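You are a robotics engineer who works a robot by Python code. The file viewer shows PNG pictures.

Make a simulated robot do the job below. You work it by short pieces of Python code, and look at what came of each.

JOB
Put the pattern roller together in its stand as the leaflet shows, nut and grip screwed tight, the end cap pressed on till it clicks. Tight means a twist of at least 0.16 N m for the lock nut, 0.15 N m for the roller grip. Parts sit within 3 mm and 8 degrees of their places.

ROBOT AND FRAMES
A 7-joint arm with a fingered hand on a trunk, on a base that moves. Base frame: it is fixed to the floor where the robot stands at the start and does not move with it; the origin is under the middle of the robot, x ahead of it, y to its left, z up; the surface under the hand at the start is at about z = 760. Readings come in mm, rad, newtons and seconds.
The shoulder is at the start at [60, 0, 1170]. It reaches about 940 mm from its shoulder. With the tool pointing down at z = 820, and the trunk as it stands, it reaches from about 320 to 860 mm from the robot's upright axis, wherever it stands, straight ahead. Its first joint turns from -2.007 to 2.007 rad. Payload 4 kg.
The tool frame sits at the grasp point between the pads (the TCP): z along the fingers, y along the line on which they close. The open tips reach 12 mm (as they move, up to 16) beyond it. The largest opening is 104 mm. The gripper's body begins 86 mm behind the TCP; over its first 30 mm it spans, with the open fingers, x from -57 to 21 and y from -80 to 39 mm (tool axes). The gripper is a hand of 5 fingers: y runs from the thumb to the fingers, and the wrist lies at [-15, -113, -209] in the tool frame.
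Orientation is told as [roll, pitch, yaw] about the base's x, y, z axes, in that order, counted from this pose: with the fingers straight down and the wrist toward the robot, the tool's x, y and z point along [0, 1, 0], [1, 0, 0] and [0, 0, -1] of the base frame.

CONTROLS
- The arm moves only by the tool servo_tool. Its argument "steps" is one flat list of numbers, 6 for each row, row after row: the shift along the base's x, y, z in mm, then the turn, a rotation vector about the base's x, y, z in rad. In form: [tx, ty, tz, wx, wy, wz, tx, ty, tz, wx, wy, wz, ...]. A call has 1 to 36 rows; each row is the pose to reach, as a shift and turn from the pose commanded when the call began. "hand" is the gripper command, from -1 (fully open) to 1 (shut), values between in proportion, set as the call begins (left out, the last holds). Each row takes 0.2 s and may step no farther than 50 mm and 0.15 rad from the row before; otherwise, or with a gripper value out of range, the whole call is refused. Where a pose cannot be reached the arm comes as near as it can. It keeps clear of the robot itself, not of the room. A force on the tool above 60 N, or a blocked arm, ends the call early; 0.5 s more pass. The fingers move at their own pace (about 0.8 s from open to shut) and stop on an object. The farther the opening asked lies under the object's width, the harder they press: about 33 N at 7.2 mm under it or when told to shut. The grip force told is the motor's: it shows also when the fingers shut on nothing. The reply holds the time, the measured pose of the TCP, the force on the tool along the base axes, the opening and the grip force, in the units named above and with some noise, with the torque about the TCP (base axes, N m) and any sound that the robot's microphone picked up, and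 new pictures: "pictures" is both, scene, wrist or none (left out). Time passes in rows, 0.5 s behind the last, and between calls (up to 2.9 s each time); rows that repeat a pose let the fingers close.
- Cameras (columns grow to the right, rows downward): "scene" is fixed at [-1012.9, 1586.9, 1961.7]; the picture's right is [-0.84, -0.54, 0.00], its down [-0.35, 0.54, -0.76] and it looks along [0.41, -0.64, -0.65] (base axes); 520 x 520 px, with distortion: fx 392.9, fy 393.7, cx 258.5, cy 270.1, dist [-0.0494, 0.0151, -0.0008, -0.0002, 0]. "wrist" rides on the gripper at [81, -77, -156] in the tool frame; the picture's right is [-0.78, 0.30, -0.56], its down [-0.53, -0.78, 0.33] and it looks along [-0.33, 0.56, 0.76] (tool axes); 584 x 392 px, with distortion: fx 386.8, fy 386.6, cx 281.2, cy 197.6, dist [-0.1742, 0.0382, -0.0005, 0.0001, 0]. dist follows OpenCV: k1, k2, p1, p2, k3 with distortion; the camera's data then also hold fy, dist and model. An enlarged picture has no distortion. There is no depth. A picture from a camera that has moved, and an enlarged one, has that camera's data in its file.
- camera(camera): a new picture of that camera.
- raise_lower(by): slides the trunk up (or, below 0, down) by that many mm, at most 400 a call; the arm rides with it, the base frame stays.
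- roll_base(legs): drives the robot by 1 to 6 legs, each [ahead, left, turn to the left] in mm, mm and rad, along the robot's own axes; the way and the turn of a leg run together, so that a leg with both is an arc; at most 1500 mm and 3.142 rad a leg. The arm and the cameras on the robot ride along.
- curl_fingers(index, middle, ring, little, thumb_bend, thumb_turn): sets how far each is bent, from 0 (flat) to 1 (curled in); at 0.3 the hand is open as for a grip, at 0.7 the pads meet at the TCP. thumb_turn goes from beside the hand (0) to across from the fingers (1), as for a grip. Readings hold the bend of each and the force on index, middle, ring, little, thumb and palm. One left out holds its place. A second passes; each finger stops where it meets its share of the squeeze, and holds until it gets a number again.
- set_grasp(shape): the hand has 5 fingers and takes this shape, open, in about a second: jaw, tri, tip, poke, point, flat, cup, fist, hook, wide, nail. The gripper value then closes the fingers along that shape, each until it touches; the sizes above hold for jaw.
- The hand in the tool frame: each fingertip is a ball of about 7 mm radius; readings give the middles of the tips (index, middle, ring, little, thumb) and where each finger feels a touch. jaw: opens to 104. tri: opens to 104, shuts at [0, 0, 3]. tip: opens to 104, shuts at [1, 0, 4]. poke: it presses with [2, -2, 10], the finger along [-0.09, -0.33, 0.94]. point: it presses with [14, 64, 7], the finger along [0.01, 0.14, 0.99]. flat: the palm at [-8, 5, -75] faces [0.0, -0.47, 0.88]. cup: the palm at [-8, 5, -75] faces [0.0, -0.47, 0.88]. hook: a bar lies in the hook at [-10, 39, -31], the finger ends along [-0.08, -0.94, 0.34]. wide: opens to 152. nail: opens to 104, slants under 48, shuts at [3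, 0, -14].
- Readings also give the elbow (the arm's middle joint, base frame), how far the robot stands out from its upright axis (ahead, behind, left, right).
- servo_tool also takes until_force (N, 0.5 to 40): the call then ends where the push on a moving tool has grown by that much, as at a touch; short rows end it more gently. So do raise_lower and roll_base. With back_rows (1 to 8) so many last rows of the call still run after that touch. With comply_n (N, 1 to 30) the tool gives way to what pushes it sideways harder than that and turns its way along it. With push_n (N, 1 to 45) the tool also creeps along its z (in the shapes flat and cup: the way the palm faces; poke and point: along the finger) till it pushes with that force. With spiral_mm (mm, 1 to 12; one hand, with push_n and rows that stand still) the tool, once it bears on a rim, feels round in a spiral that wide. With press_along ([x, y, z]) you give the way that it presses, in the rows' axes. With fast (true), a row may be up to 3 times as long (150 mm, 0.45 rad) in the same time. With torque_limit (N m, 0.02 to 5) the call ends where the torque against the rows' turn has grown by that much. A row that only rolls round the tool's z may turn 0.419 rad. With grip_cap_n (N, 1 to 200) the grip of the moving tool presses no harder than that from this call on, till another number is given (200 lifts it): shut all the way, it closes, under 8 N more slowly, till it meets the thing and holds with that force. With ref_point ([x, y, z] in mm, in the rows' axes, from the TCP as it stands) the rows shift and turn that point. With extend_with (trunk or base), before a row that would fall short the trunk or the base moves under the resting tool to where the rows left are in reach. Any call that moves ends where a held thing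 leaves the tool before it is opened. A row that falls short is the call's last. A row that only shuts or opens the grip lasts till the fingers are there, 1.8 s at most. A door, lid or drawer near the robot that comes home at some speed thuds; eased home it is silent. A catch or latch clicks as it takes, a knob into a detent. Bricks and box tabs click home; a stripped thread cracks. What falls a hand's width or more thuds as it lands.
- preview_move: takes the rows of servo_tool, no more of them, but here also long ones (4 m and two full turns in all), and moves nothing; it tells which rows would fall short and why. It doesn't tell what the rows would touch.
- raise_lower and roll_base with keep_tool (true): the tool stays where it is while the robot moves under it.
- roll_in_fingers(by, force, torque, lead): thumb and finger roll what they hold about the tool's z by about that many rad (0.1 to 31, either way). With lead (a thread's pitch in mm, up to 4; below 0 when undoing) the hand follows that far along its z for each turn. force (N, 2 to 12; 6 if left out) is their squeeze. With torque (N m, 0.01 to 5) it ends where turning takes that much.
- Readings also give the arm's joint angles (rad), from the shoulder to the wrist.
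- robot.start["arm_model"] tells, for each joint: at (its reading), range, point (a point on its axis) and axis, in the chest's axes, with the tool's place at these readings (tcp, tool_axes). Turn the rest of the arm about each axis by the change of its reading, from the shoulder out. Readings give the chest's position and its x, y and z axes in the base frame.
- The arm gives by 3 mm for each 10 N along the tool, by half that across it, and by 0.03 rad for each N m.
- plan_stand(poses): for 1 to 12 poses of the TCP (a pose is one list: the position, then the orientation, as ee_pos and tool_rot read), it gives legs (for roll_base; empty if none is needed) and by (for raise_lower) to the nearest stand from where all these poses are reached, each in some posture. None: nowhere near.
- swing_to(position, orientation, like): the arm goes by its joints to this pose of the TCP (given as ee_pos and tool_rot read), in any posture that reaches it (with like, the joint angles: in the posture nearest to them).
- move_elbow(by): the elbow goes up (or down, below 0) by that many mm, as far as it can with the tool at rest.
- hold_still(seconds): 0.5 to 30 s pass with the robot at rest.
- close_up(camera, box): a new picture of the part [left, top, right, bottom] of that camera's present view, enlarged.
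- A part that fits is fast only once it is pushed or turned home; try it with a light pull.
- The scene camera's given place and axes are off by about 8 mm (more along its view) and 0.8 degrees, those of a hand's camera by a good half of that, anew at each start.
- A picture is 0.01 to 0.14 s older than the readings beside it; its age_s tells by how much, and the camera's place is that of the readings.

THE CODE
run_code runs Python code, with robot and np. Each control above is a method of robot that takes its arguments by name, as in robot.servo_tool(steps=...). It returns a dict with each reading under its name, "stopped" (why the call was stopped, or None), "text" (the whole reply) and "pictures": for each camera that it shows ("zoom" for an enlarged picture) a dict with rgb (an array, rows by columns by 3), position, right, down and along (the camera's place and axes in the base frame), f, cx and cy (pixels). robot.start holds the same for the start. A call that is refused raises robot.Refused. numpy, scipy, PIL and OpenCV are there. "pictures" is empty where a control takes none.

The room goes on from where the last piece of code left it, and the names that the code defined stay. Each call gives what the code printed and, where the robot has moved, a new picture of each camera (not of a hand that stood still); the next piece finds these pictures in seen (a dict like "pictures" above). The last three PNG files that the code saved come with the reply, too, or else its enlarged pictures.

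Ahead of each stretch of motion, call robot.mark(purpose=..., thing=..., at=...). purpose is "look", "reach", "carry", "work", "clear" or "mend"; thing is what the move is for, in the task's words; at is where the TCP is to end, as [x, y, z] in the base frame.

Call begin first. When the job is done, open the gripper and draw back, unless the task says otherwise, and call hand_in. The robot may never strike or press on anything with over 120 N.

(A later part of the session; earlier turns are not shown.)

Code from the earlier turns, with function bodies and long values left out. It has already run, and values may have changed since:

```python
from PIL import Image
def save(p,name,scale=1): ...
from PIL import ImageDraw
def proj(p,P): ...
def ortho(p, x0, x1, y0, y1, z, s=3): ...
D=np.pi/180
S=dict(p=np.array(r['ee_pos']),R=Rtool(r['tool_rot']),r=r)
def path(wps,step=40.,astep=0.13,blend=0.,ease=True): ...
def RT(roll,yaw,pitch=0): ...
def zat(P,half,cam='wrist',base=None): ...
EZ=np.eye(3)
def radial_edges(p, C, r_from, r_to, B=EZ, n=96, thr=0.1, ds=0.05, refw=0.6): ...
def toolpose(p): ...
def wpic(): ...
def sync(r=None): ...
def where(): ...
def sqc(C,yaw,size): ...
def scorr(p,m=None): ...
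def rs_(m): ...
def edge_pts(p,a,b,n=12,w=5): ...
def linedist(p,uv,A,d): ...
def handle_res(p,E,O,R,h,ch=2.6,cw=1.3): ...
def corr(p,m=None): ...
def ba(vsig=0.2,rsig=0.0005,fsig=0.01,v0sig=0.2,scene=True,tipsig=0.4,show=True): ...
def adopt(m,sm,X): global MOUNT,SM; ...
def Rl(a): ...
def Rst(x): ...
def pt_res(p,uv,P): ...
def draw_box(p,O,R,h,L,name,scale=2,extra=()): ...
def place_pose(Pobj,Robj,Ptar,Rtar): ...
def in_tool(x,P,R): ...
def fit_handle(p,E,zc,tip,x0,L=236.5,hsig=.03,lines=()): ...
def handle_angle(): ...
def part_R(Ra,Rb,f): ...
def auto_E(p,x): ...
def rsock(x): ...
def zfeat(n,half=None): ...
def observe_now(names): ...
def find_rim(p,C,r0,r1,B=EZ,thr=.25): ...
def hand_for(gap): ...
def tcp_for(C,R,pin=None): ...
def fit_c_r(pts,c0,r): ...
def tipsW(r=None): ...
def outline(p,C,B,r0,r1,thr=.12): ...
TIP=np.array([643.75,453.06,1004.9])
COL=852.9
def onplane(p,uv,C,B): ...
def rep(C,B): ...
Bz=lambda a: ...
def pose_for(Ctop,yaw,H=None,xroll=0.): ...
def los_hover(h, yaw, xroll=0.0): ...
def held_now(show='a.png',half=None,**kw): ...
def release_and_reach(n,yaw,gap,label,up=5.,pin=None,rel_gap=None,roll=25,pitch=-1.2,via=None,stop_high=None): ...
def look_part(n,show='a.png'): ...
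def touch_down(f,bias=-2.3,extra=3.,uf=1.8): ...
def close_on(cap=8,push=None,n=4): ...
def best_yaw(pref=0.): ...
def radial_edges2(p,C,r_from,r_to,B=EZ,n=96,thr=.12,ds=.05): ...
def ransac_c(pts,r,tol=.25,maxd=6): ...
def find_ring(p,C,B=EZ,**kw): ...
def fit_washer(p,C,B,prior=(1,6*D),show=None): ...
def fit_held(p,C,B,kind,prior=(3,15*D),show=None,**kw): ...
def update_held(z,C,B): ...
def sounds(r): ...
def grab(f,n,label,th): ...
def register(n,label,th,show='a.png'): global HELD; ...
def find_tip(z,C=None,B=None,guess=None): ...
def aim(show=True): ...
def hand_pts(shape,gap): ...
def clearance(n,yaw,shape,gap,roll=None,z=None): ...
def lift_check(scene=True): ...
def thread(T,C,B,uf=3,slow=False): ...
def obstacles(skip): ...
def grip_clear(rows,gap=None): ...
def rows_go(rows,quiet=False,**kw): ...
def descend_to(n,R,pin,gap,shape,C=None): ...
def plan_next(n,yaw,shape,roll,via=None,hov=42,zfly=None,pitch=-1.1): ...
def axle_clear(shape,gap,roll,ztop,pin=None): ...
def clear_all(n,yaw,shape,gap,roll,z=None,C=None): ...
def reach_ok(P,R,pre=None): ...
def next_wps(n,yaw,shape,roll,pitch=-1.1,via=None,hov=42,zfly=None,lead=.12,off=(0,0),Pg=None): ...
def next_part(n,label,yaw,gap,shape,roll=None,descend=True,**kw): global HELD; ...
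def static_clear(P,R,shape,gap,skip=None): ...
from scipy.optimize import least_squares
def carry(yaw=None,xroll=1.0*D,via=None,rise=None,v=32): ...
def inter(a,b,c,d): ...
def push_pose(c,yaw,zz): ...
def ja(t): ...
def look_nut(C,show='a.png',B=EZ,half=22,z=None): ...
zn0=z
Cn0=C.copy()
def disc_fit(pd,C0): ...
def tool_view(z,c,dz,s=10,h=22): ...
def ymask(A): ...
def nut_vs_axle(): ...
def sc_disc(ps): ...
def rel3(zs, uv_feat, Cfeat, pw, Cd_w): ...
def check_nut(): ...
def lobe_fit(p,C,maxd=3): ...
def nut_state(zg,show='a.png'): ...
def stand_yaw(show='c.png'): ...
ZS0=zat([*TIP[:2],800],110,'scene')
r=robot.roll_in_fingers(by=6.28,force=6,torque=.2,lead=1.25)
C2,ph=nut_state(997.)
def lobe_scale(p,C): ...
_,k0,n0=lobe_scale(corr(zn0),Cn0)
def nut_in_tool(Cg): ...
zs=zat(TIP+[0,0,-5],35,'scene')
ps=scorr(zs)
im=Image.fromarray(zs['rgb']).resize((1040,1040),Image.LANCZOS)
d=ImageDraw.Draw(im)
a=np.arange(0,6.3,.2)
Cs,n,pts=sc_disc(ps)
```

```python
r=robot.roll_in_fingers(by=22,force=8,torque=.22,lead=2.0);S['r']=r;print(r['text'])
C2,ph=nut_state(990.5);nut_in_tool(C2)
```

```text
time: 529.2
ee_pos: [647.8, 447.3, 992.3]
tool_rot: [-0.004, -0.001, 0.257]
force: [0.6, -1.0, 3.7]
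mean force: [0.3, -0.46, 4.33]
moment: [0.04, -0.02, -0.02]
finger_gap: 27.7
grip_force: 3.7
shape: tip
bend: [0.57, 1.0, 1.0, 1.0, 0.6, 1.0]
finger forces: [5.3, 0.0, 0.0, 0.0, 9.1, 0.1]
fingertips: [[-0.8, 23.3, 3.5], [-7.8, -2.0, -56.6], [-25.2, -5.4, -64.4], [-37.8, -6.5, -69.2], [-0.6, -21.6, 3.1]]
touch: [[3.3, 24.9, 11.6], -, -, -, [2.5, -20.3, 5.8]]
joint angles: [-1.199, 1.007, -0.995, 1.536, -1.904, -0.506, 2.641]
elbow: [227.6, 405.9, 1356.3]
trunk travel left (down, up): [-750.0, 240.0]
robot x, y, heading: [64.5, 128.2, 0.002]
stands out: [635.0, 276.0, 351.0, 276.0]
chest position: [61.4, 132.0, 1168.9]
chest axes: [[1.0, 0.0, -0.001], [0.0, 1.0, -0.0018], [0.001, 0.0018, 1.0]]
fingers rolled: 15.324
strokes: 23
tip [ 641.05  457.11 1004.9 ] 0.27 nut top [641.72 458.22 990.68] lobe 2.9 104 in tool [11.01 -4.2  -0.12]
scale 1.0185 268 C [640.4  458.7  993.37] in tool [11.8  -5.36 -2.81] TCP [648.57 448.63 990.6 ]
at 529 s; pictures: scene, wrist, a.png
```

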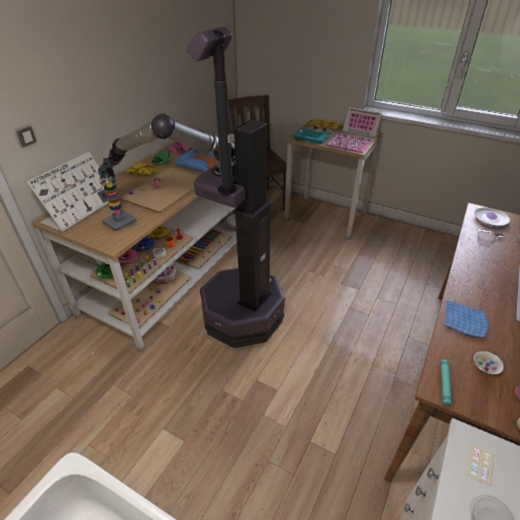

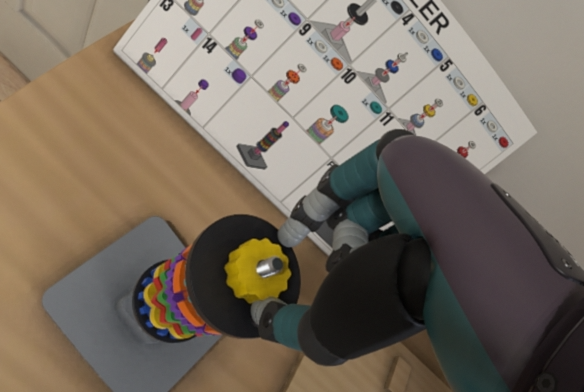

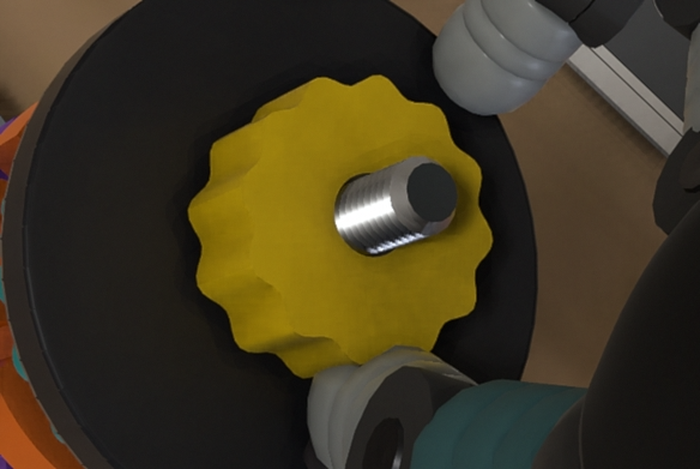

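```python
print({k:v for k,v in r.items() if k not in ('text','pictures')})
ZS1=zat([*TIP[:2],800],110,'scene')
a0=ZS0['rgb'];a1=ZS1['rgb'];Image.fromarray(np.concatenate([a0,a1,np.clip(np.abs(a0.astype(int)-a1)*4,0,255).astype(np.uint8)],1)).save('a.png')
zs2=zat(TIP+[0,0,-5],35,'scene');Image.fromarray(np.concatenate([zs['rgb'],zs2['rgb']],1)).resize((1560,780),Image.LANCZOS).save('b.png')
```

```text
{'stopped': None, 'time': 529.2, 'ee_pos': [647.8, 447.3, 992.3], 'tool_rot': [-0.004, -0.001, 0.257], 'force': [0.6, -1.0, 3.7], 'mean force': [0.3, -0.46, 4.33], 'moment': [0.04, -0.02, -0.02], 'finger_gap': 27.7, 'grip_force': 3.7, 'shape': 'tip', 'bend': [0.57, 1.0, 1.0, 1.0, 0.6, 1.0], 'finger forces': [5.3, 0.0, 0.0, 0.0, 9.1, 0.1], 'fingertips': [[-0.8, 23.3, 3.5], [-7.8, -2.0, -56.6], [-25.2, -5.4, -64.4], [-37.8, -6.5, -69.2], [-0.6, -21.6, 3.1]], 'touch': [[3.3, 24.9, 11.6], None, None, None, [2.5, -20.3, 5.8]], 'joint angles': [-1.199, 1.007, -0.995, 1.536, -1.904, -0.506, 2.641], 'elbow': [227.6, 405.9, 1356.3], 'trunk travel left (down, up)': [-750.0, 240.0], 'robot x, y, heading': [64.5, 128.2, 0.002], 'stands out': [635.0, 276.0, 351.0, 276.0], 'chest position': [61.4, 132.0, 1168.9], 'chest axes': [[1.0, 0.0, -0.001], [0.0, 1.0, -0.0018], [0.001, 0.0018, 1.0]], 'fingers rolled': 15.324, 'strokes': 23}
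at 529 s; pictures: a.png, b.png
```

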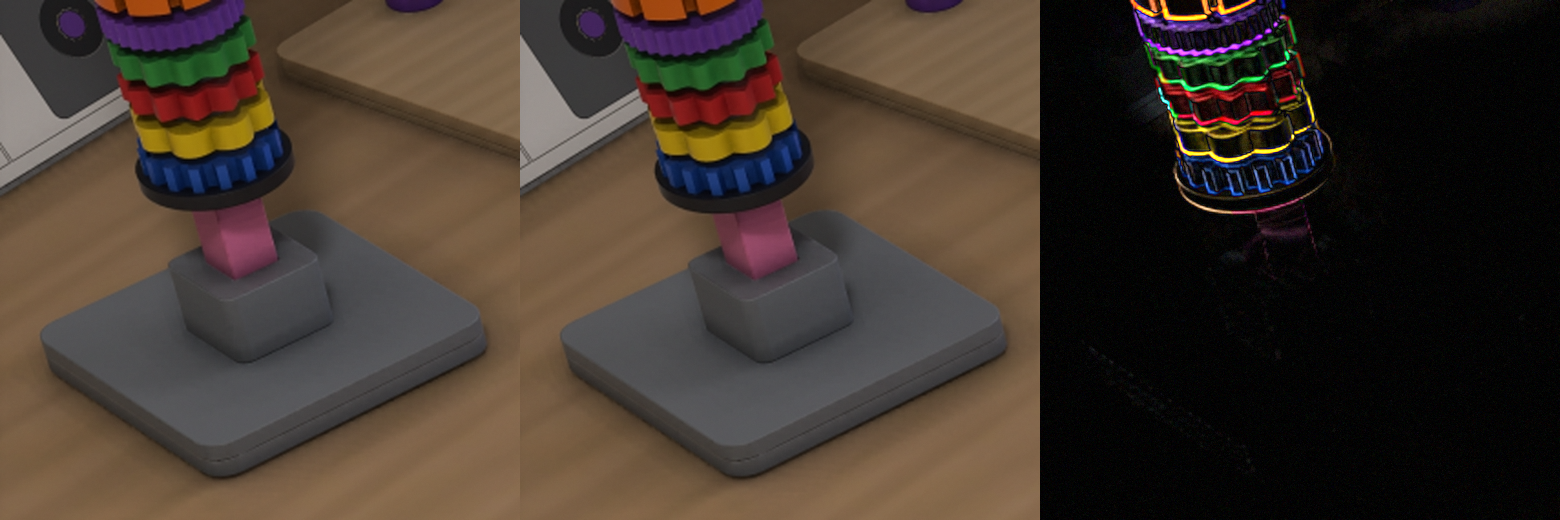

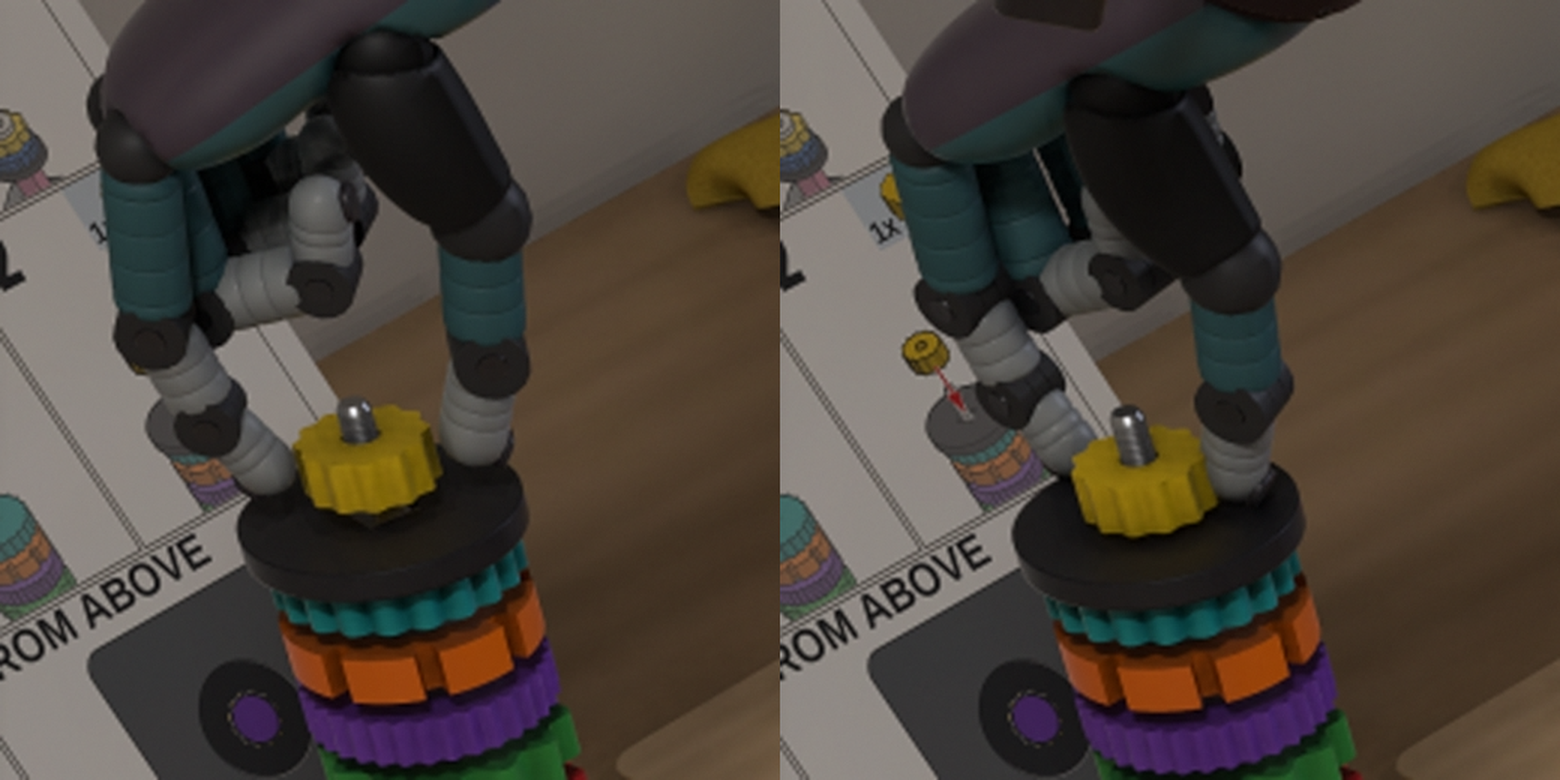

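```python
sync();Pn=S['p'].copy();Rh=RT(0,48,0)
Pt=np.array([643.9,453.2,Pn[2]+5.5])
rows=path([(Pn+[0,0,2.5],None,1.5),(Pn+[0,0,4.5],None,2),(Pt,Rh,4)],astep=.13,blend=.6);print(np.round(rows,2))
robot.mark(purpose='mend',thing='lock nut',at=list(Pt))
r=rows_go(rows,hand=hand_for(42),quiet=True);print(r['stopped'],r['force'],r['finger forces'],r['finger_gap'],r['joint angles'],r["joints allow a turn about the tool's z of"],sounds(r))
C2,ph=nut_state(990.5);dn=nut_in_tool(C2)
zs2=zat(TIP+[0,0,-5],35,'scene');Image.fromarray(np.concatenate([zs['rgb'],zs2['rgb']],1)).resize((1560,780),Image.LANCZOS).save('b.png')
```

```text
[[ 0.    0.    1.    0.    0.    0.  ]
 [ 0.    0.    2.5   0.    0.    0.  ]
 [-0.06  0.05  4.28  0.    0.    0.01]
 [-0.95  0.92  4.7   0.    0.    0.12]
 [-1.96  1.91  4.92  0.    0.    0.24]
 [-2.97  2.9   5.13  0.    0.    0.37]
 [-3.98  3.89  5.35  0.    0.    0.49]
 [-4.67  4.57  5.5   0.    0.    0.58]]
None [0.0, -0.1, 0.1] [0.0, 0.0, 0.0, 0.0, 0.0, 0.0] 41.6 [-0.918, 0.871, -0.709, 1.499, -1.747, -0.674, 1.817] [0.698, -1.92] []
tip [ 644.2   453.21 1004.9 ] 0.4 nut top [644.2  453.14 992.44] lobe 2.1 119 in tool [1.17 1.07 5.53]
scale 1.0155 339 C [642.95 453.28 994.76] in tool [2.21 0.34 3.21] TCP [644.37 451.54 997.96]
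at 532 s; pictures: scene, wrist, a.png, b.png
```

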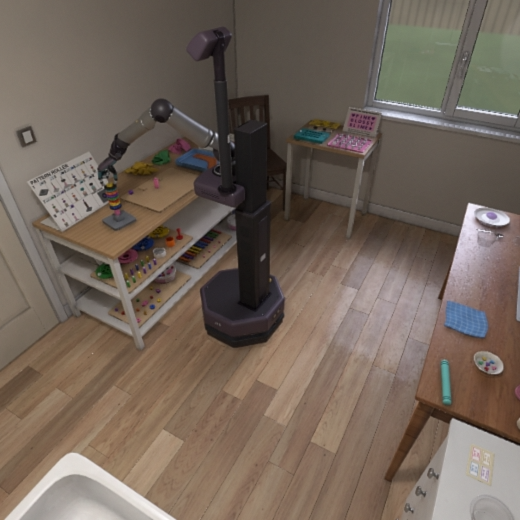

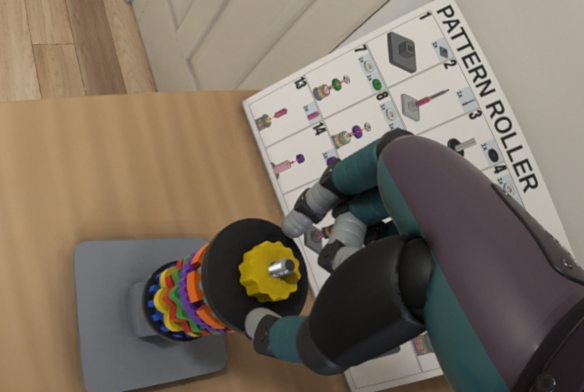

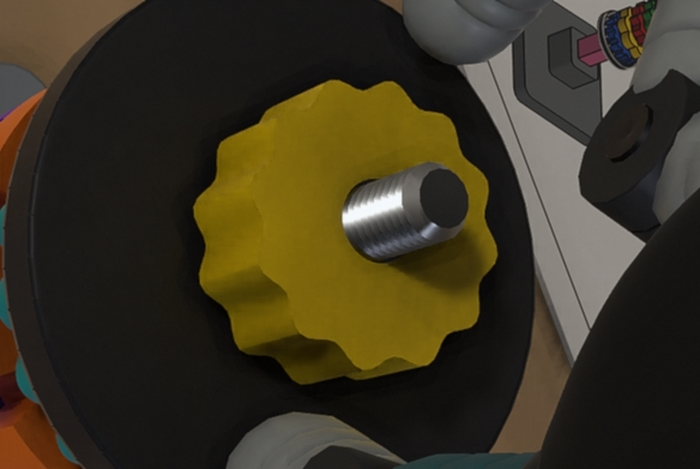

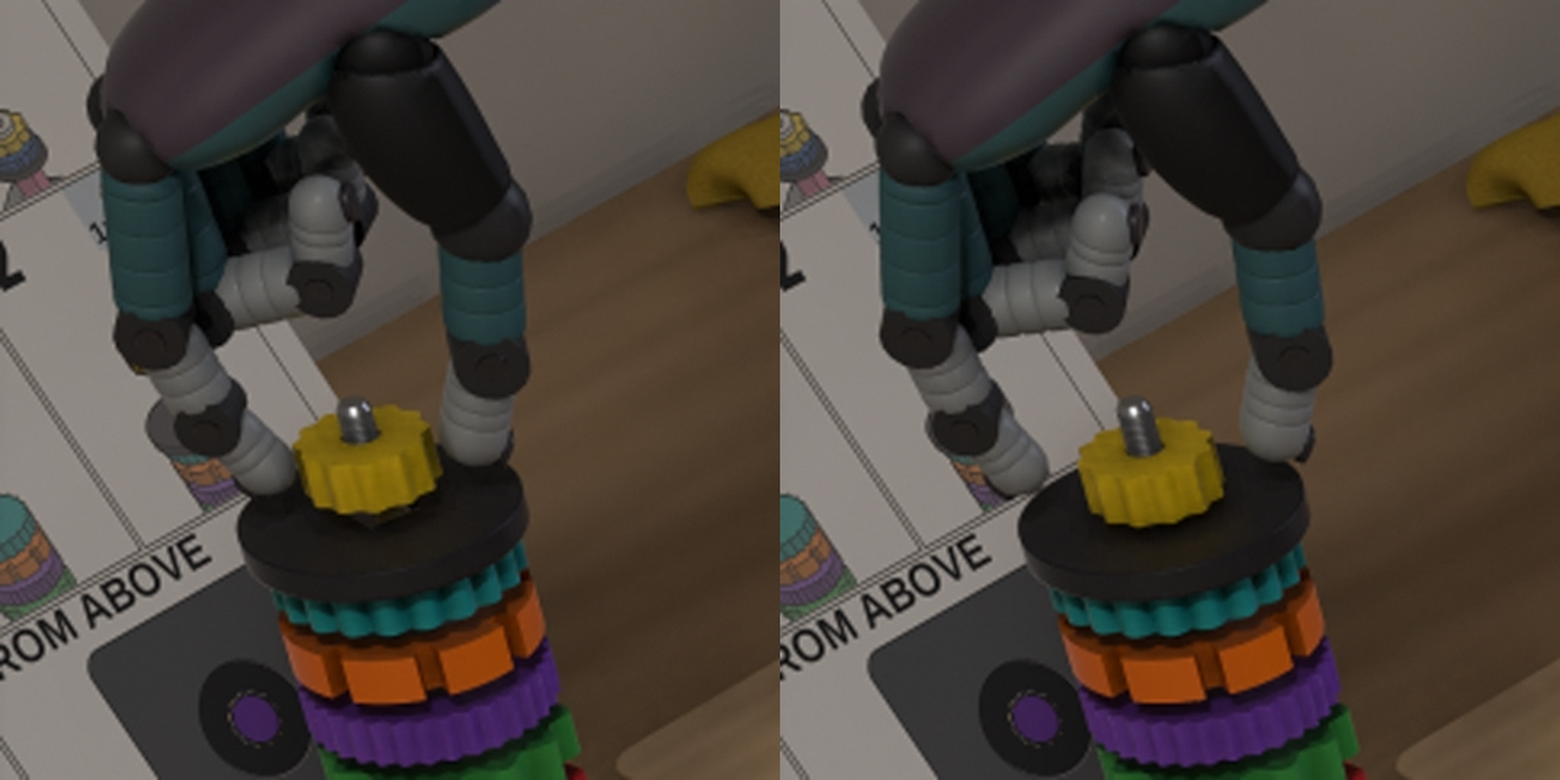

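```python
def axis_heights():
    q=wpic();zt=zat(TIP,12,base=q);T,sc=find_tip(zt);z=zat([*T[:2],988],24,base=q);p=corr(z);o=p['position']
    C,k,n=lobe_scale(p,lobe_fit(p,[*T[:2],992.])[0]);Cn_=o+(C-o)*k0/k
    zd=zat([*TIP[:2],977.9],42,base=q);Cd,nd,rd,Cd2=disc_fit(corr(zd),[*TIP[:2],977.9])
    def on_axis(X):
        d=X-o;t=((Cn_-o)[:2]@d[:2])/(d[:2]@d[:2]);return o+d*t,t
    Tt,_=on_axis(T);Dd,t=on_axis(Cd2);P_,R_=toolpose(z)
    print('tip-nut',round(Tt[2]-Cn_[2],2),'nut-disc',round(Cn_[2]-Dd[2],2),'disc r',round(rd*t,2),'lat',np.round((Dd-Cn_)[:2],2),np.round((Tt-Cn_)[:2],2),'nut-TCP',np.round(Cn_-P_,2),'n',n,nd)
    return Cn_-P_
axis_heights()
ps=scorr(zs2);im=Image.fromarray(zs2['rgb']).resize((1560,1560),Image.LANCZOS);d=ImageDraw.Draw(im);a=np.arange(0,6.3,.1)
Cs=np.array([644.1,453.0,977.9])
for rr,zz_,col in ((31.85,977.9,(255,0,0)),(15.1,977.9,(0,255,255)),(15.1,989.9,(0,0,255)),(2.9,1004.9,(255,0,0))):
    for u_ in proj(ps,np.c_[Cs[0]+rr*np.cos(a),Cs[1]+rr*np.sin(a),0*a+zz_])*3+1: d.ellipse([u_[0]-1.5,u_[1]-1.5,u_[0]+1.5,u_[1]+1.5],fill=col)
im.crop((400,700,1150,1300)).save('b.png')
```

```text
tip-nut 11.87 nut-disc 14.98 disc r 31.62 lat [-0.01  0.24] [ 0.   -0.08] nut-TCP [-1.26  1.72 -3.49] n 292 91
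at 532 s; pictures: b.png
```

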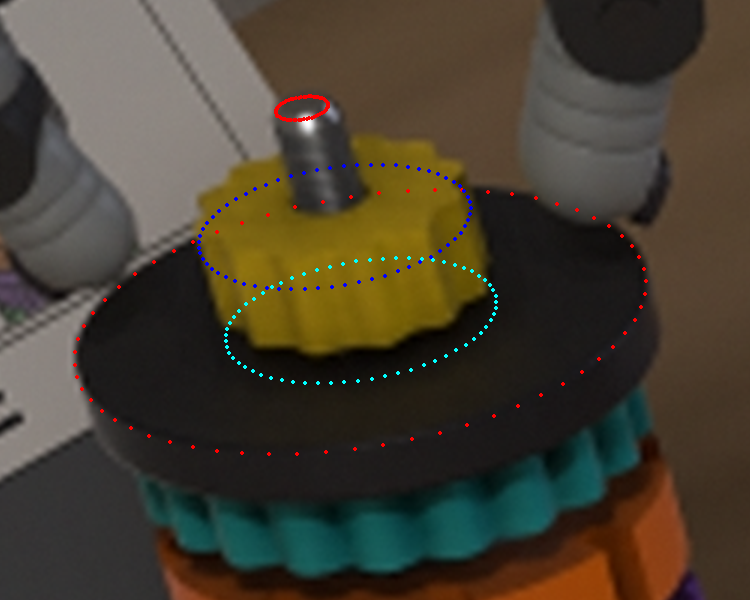

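```python
z13=robot.close_up(camera='wrist',box=[230,85,328,151])['pictures']['zoom'];save(z13,'a.png',2)
zs3=robot.close_up(camera='scene',box=[25,150,112,237])['pictures']['zoom'];save(zs3,'b.png',2)
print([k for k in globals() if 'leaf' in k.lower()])
```

```text
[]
at 532 s; pictures: a.png, b.png
```

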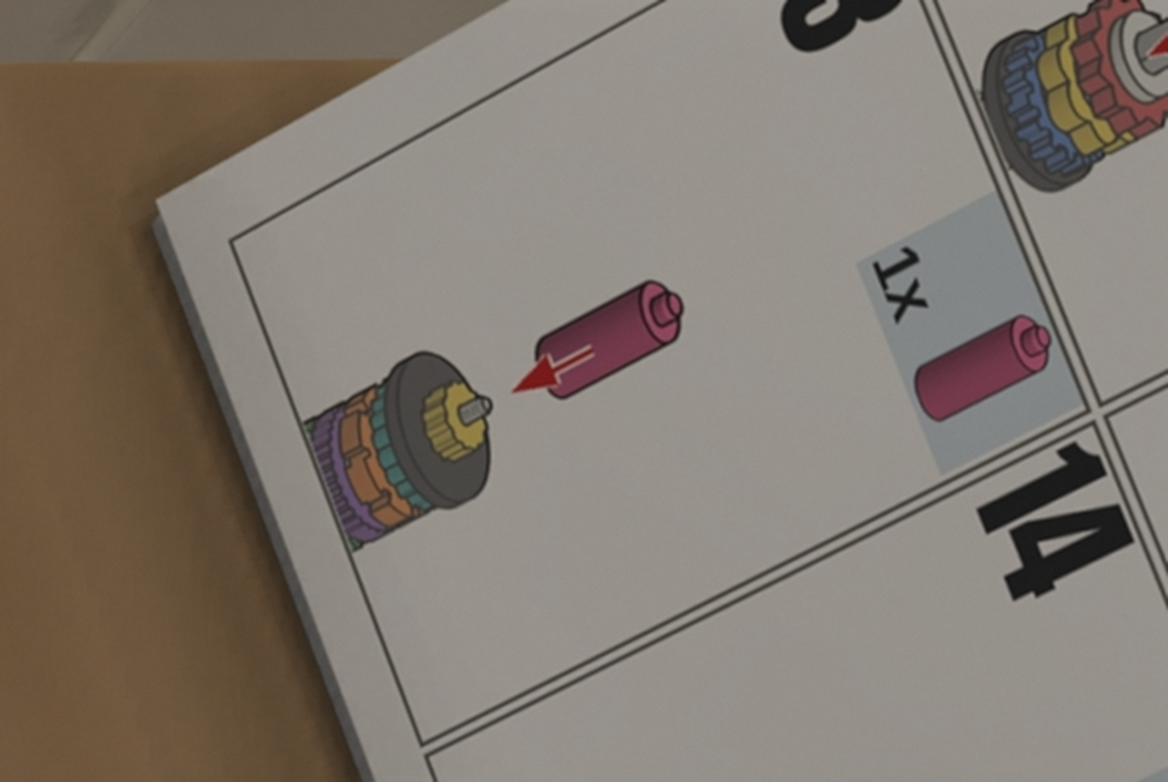

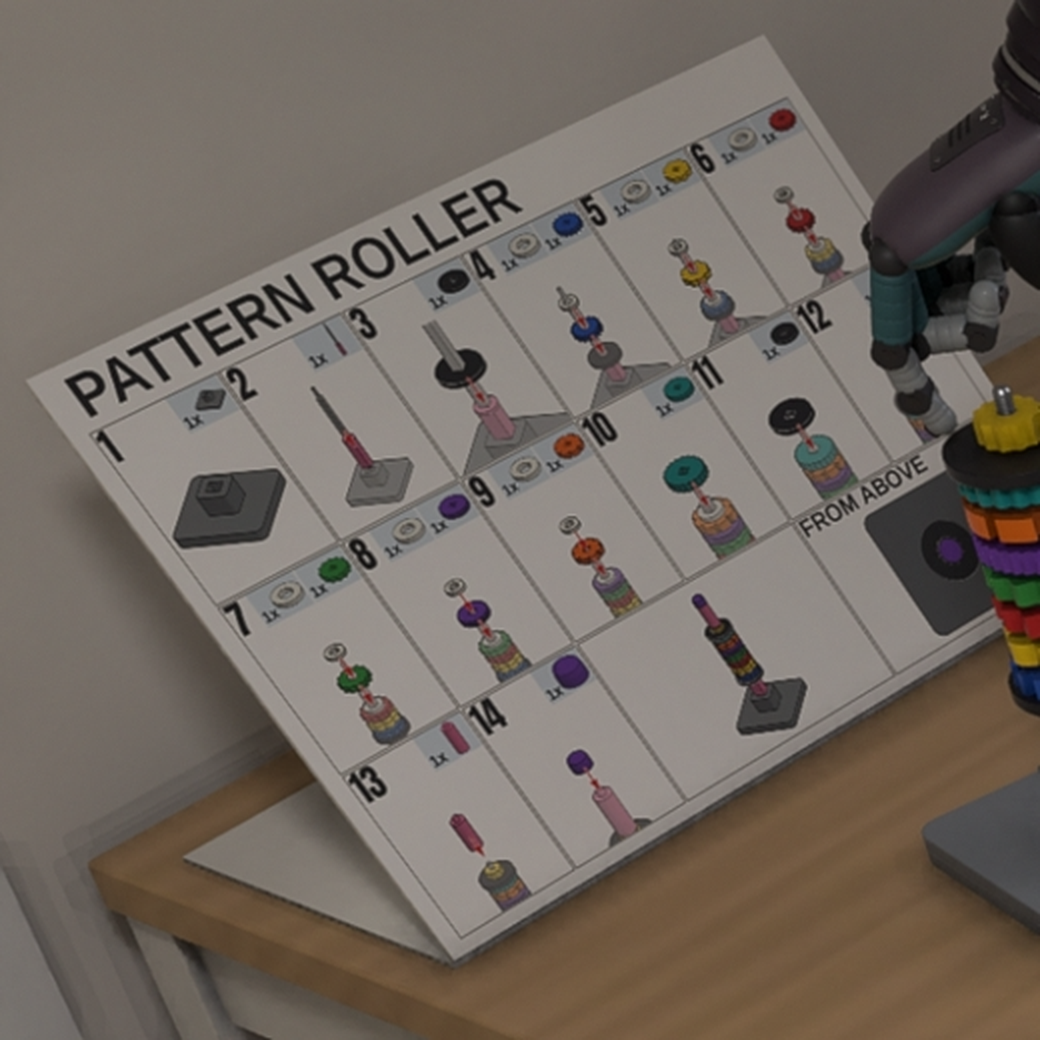

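```python
dn=np.array([-1.26,1.72,-3.49])+[0,0,1.1]
robot.mark(purpose='work',thing='lock nut',at=list(toolpose(wpic())[0]+dn-[0,0,3]))
r=rows_go([[*(dn*.6),0,0,0],[*dn,0,0,0],[*dn,0,0,0]],hand=hand_for(34),quiet=True);print(r['stopped'],r['finger_gap'],r['finger forces'])
dn=axis_heights()
if np.linalg.norm(dn[:2])<1.5 and -2.2<dn[2]<-.2:
    r=robot.roll_in_fingers(by=17,force=6,lead=1.25);S['r']=r;print(r['text'])
    C2,ph=nut_state(990.5);dn=axis_heights()
```

```text
None 34.2 [0.1, 0.0, 0.0, 0.0, 0.0, 0.0]
tip-nut 11.7 nut-disc 15.45 disc r 31.87 lat [-0.   -0.01] [0.   0.07] nut-TCP [-0.08 -0.61 -0.64] n 385 76
time: 601.3
ee_pos: [643.3, 444.8, 989.7]
tool_rot: [0.004, -0.007, 0.464]
force: [0.2, 0.6, 3.1]
mean force: [0.65, 0.16, 2.3]
moment: [0.02, -0.05, 0.0]
finger_gap: 44.4
grip_force: 1.5
shape: tip
bend: [0.53, 0.97, 0.99, 0.99, 0.53, 1.0]
finger forces: [2.8, 0.0, 0.0, 0.0, 1.1, 0.0]
fingertips: [[-0.2, 28.7, 3.9], [-9.6, -4.2, -53.0], [-25.8, -7.3, -60.9], [-35.3, -8.2, -65.8], [0.5, -29.4, 3.9]]
touch: [[-0.5, 30.0, 11.0], -, -, -, [1.7, -30.4, 11.1]]
joint angles: [-1.073, 0.901, -0.824, 1.578, -1.773, -0.478, 2.22]
elbow: [253.2, 372.2, 1390.0]
trunk travel left (down, up): [-750.0, 240.0]
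robot x, y, heading: [64.5, 128.2, 0.002]
stands out: [634.0, 276.0, 352.0, 276.0]
chest position: [61.6, 132.0, 1169.0]
chest axes: [[1.0, 0.0, -0.0012], [0.0, 1.0, -0.0018], [0.0012, 0.0018, 1.0]]
fingers rolled: 4.904
strokes: 8
tip [ 641.35  451.26 1004.9 ] 0.39 nut top [641.29 451.06 992.71] lobe 1.6 117 in tool [ 8.21  0.66 -3.04]
tip-nut 11.74 nut-disc 13.83 disc r 31.4 lat [0.12 0.39] [-0.03 -0.09] nut-TCP [-4.03  8.24  4.91] n 280 99
at 601 s; pictures: scene, wrist, a.png
```

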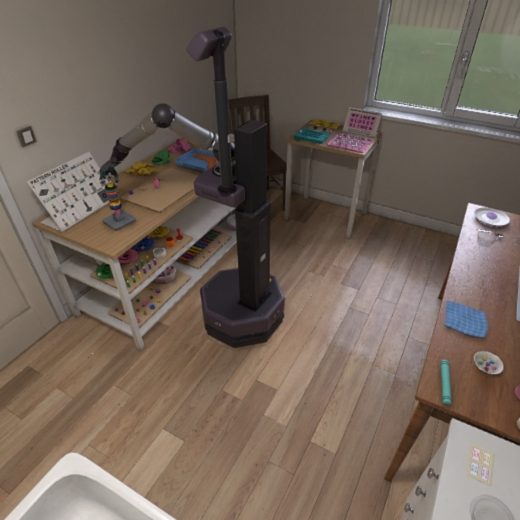

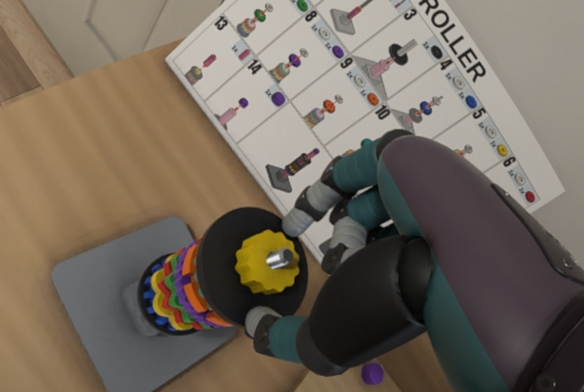

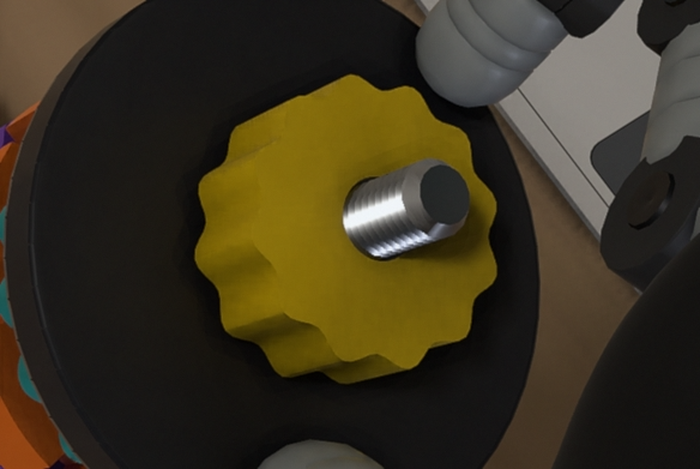

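```python
im=Image.fromarray(z13['rgb']).crop((170,160,270,260)).resize((1000,1000),Image.BICUBIC);d=ImageDraw.Draw(im)
for k in range(0,1000,100):
    d.text((k+2,2),str(k),fill=(255,0,0));d.text((2,k+2),str(k),fill=(255,0,0))
    for j in range(0,1000,100): d.ellipse([k-1,j-1,k+1,j+1],fill=(255,0,0))
im.save('a.png')
zf=robot.close_up(camera='wrist',box=[245,130,343,196])['pictures']['zoom'];save(zf,'b.png',2)
zs4=zat(TIP+[0,0,-20],35,'scene');Image.fromarray(zs4['rgb']).crop((130,150,390,380)).resize((1040,920),Image.BICUBIC).save('c.png')
```

```text
at 601 s; pictures: a.png, b.png, c.png
```

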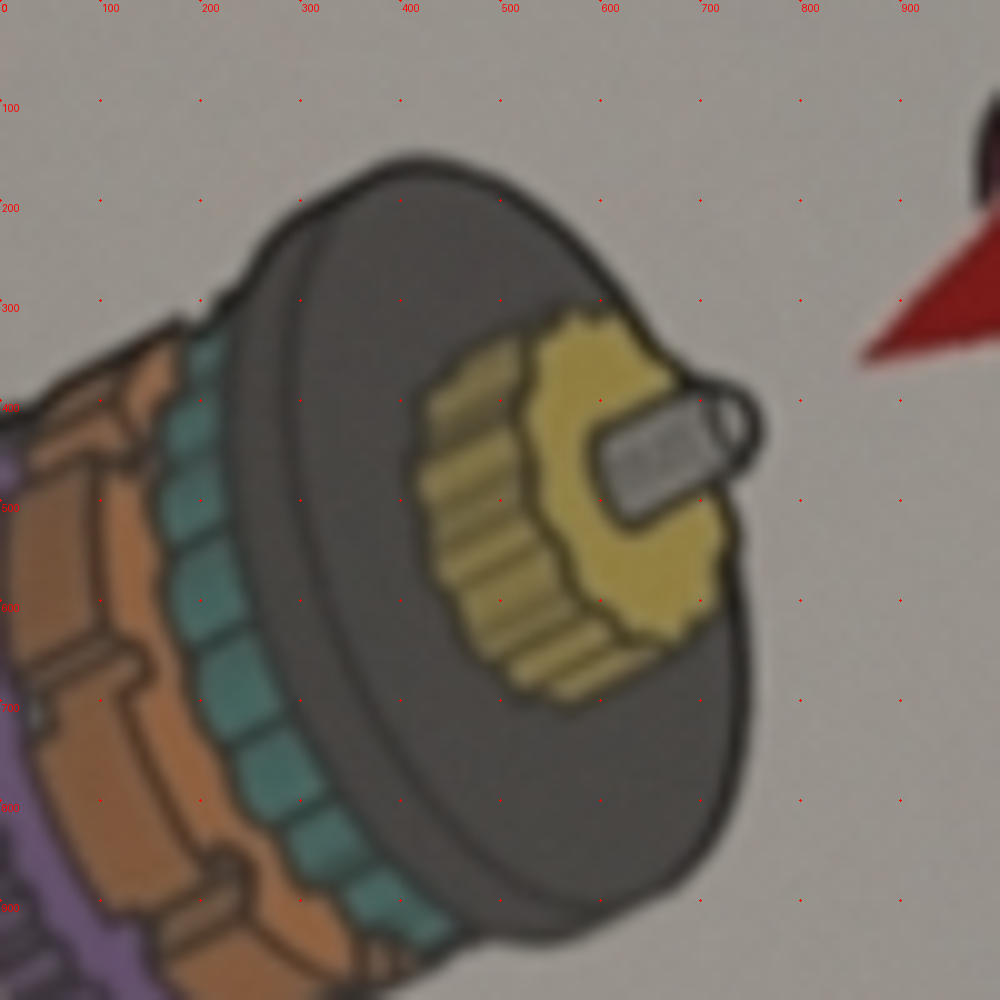

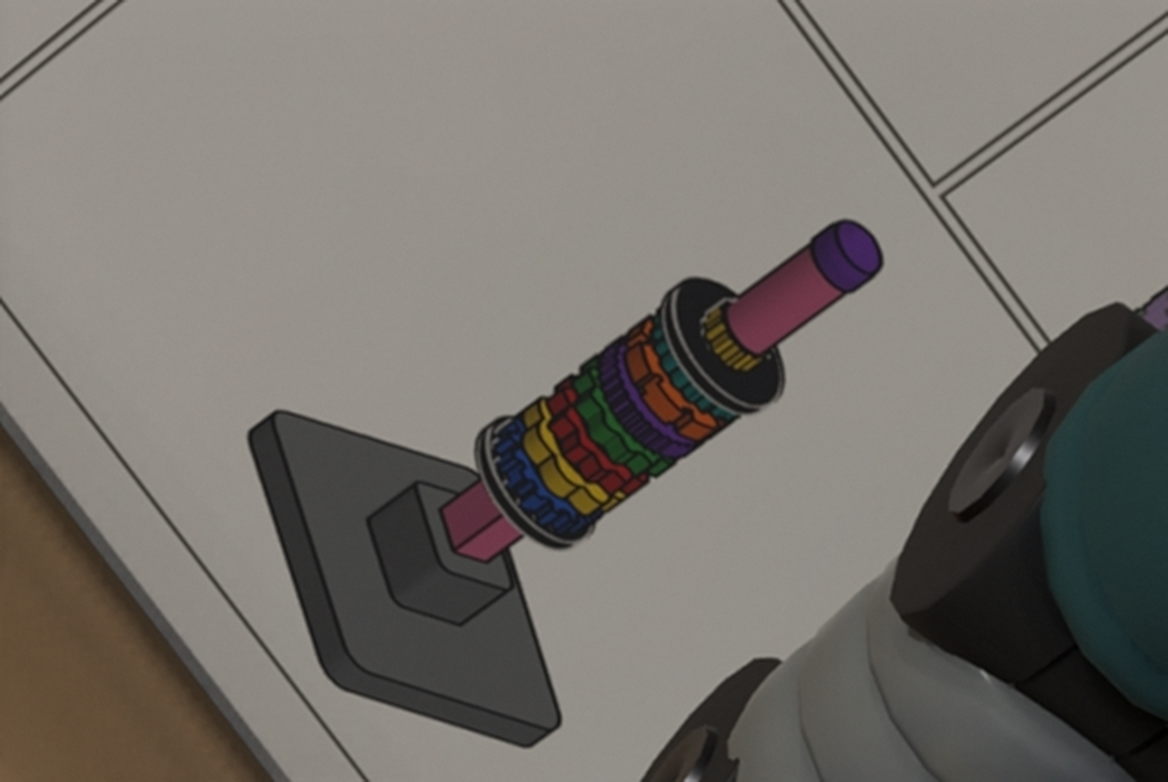

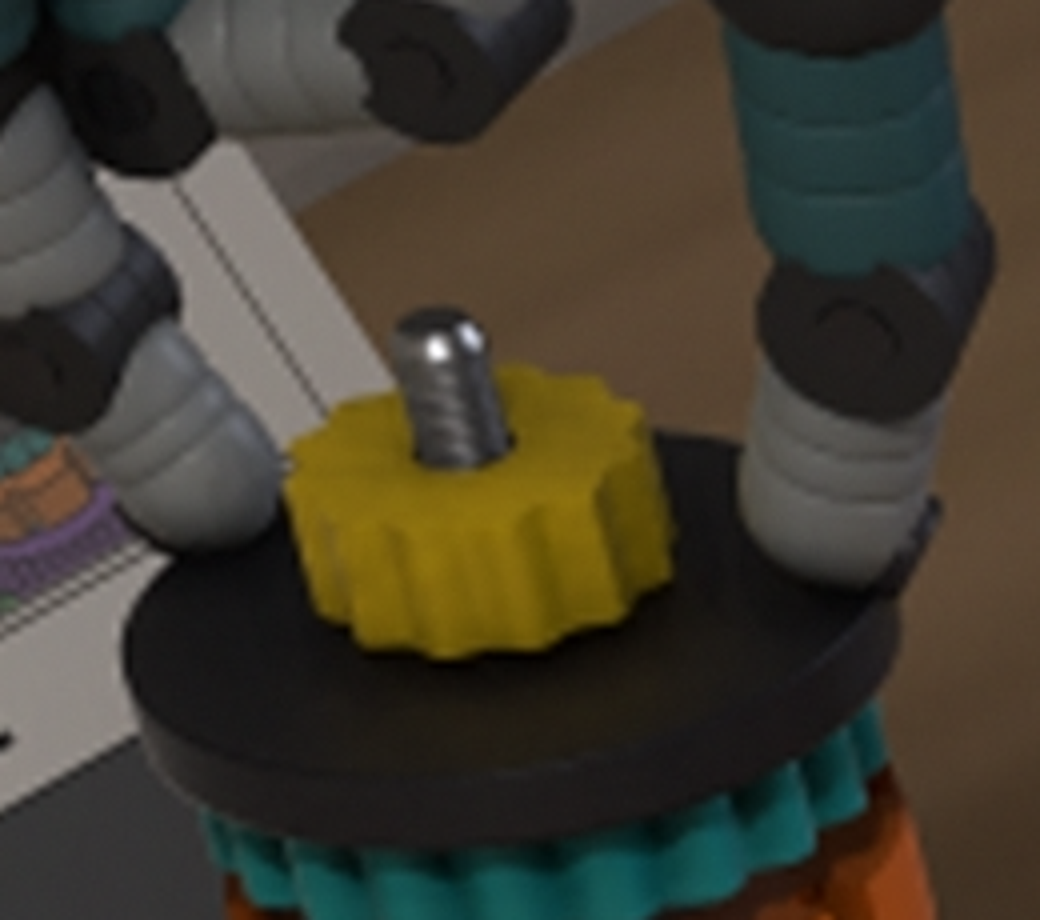

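```python
ims=[]
for zc in (950,880):
    zq=zat([*TIP[:2],zc],50,'scene');ps=scorr(zq);im=Image.fromarray(zq['rgb']).resize((1300,1300),Image.LANCZOS);d=ImageDraw.Draw(im)
    a0_=np.arctan2(*(ps['position'][:2]-TIP[:2])[::-1]);a=a0_+np.arange(-1.6,1.61,.08)
    lv=[(31.85,COL),(31.85,COL+6),(31.85,971.9),(31.85,977.9)]+[(28.5,z_) for z_ in (869.9,875.9,886.9,892.9,903.9,909.9,920.9,926.9,937.9,943.9,954.9,960.9)]
    for rr,zz_ in lv:
        for u_ in proj(ps,np.c_[644.1+rr*np.cos(a),453+rr*np.sin(a),0*a+zz_])*2.5+.75: d.ellipse([u_[0]-1.5,u_[1]-1.5,u_[0]+1.5,u_[1]+1.5],fill=(255,255,255))
    ims.append(im.crop((300,300,1000,1100)))
W=Image.new('RGB',(1400,800));W.paste(ims[0],(0,0));W.paste(ims[1],(700,0));W.save('a.png')
Image.fromarray(zf['rgb']).crop((200,90,460,300)).resize((1300,1050),Image.BICUBIC).save('b.png')
```

```text
at 601 s; pictures: a.png, b.png
```

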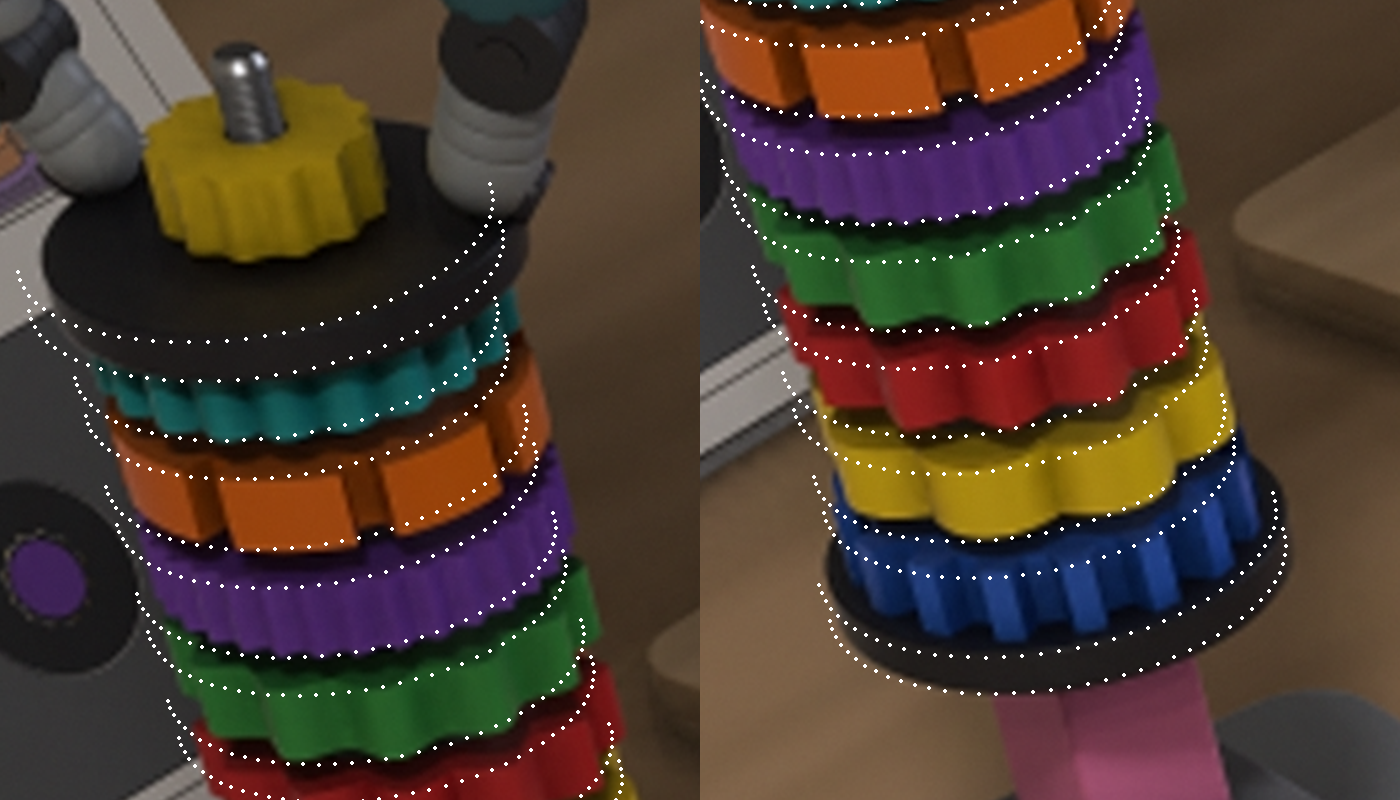

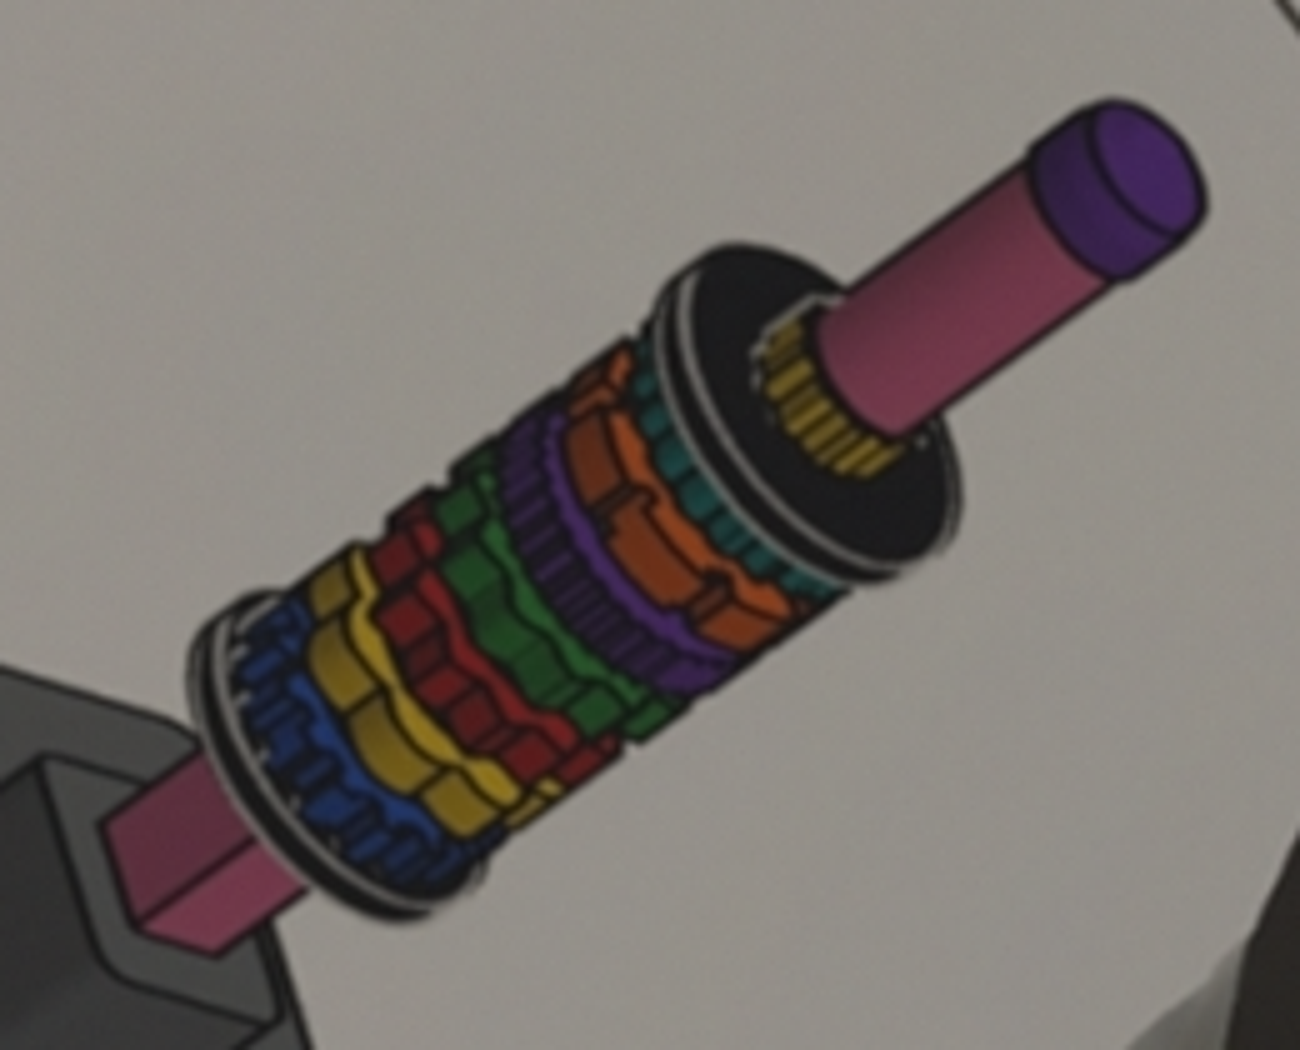

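```python
sync();Pn=S['p'].copy();Rh=RT(0,47,0);Pt=Pn+[-1.4,10,4.2]
rows=path([(Pn+[0,.5,3.5],None,2.5),(Pt,Rh,4)],astep=.12,blend=.6);rows=np.r_[rows,rows[-1:]]
robot.mark(purpose='mend',thing='lock nut',at=list(Pt))
r=rows_go(rows,hand=hand_for(38),quiet=True);print(r['stopped'],r['force'],r['moment'],r['finger forces'],r['finger_gap'],r["joints allow a turn about the tool's z of"],sounds(r))
C2,ph=nut_state(992.7);dn=axis_heights();print(tipsW(),r['fingertips'])
```

```text
stopped in row 6: the held thing left the tool; the commanded pose is now the measured one [-0.5, -2.7, -0.1] [-0.06, 0.0, -0.01] [1.4, 0.0, 0.0, 0.0, 2.9, 0.0] 39.4 [0.698, -1.92] ['stopped in row 6: the held thing left the tool; the commanded pose is now the measured one']
tip [ 644.05  456.96 1004.9 ] 0.39 nut top [644.05 456.76 992.95] lobe 2.5 218 in tool [1.57 3.84 0.43]
tip-nut 11.86 nut-disc 15.35 disc r 31.84 lat [-0.    0.12] [-0.    0.19] nut-TCP [ 1.41  3.89 -0.27] n 448 55
(array([656.93171372, 469.98066361, 990.74728095]), array([624.01752517, 434.63146873, 990.72251486])) [[1.2, 22.3, 2.6], [-9.1, -1.8, -59.1], [-25.2, -4.6, -64.9], [-36.5, -5.3, -71.1], [1.1, -26.0, 2.7]]
at 603 s; pictures: scene, wrist, a.png
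```

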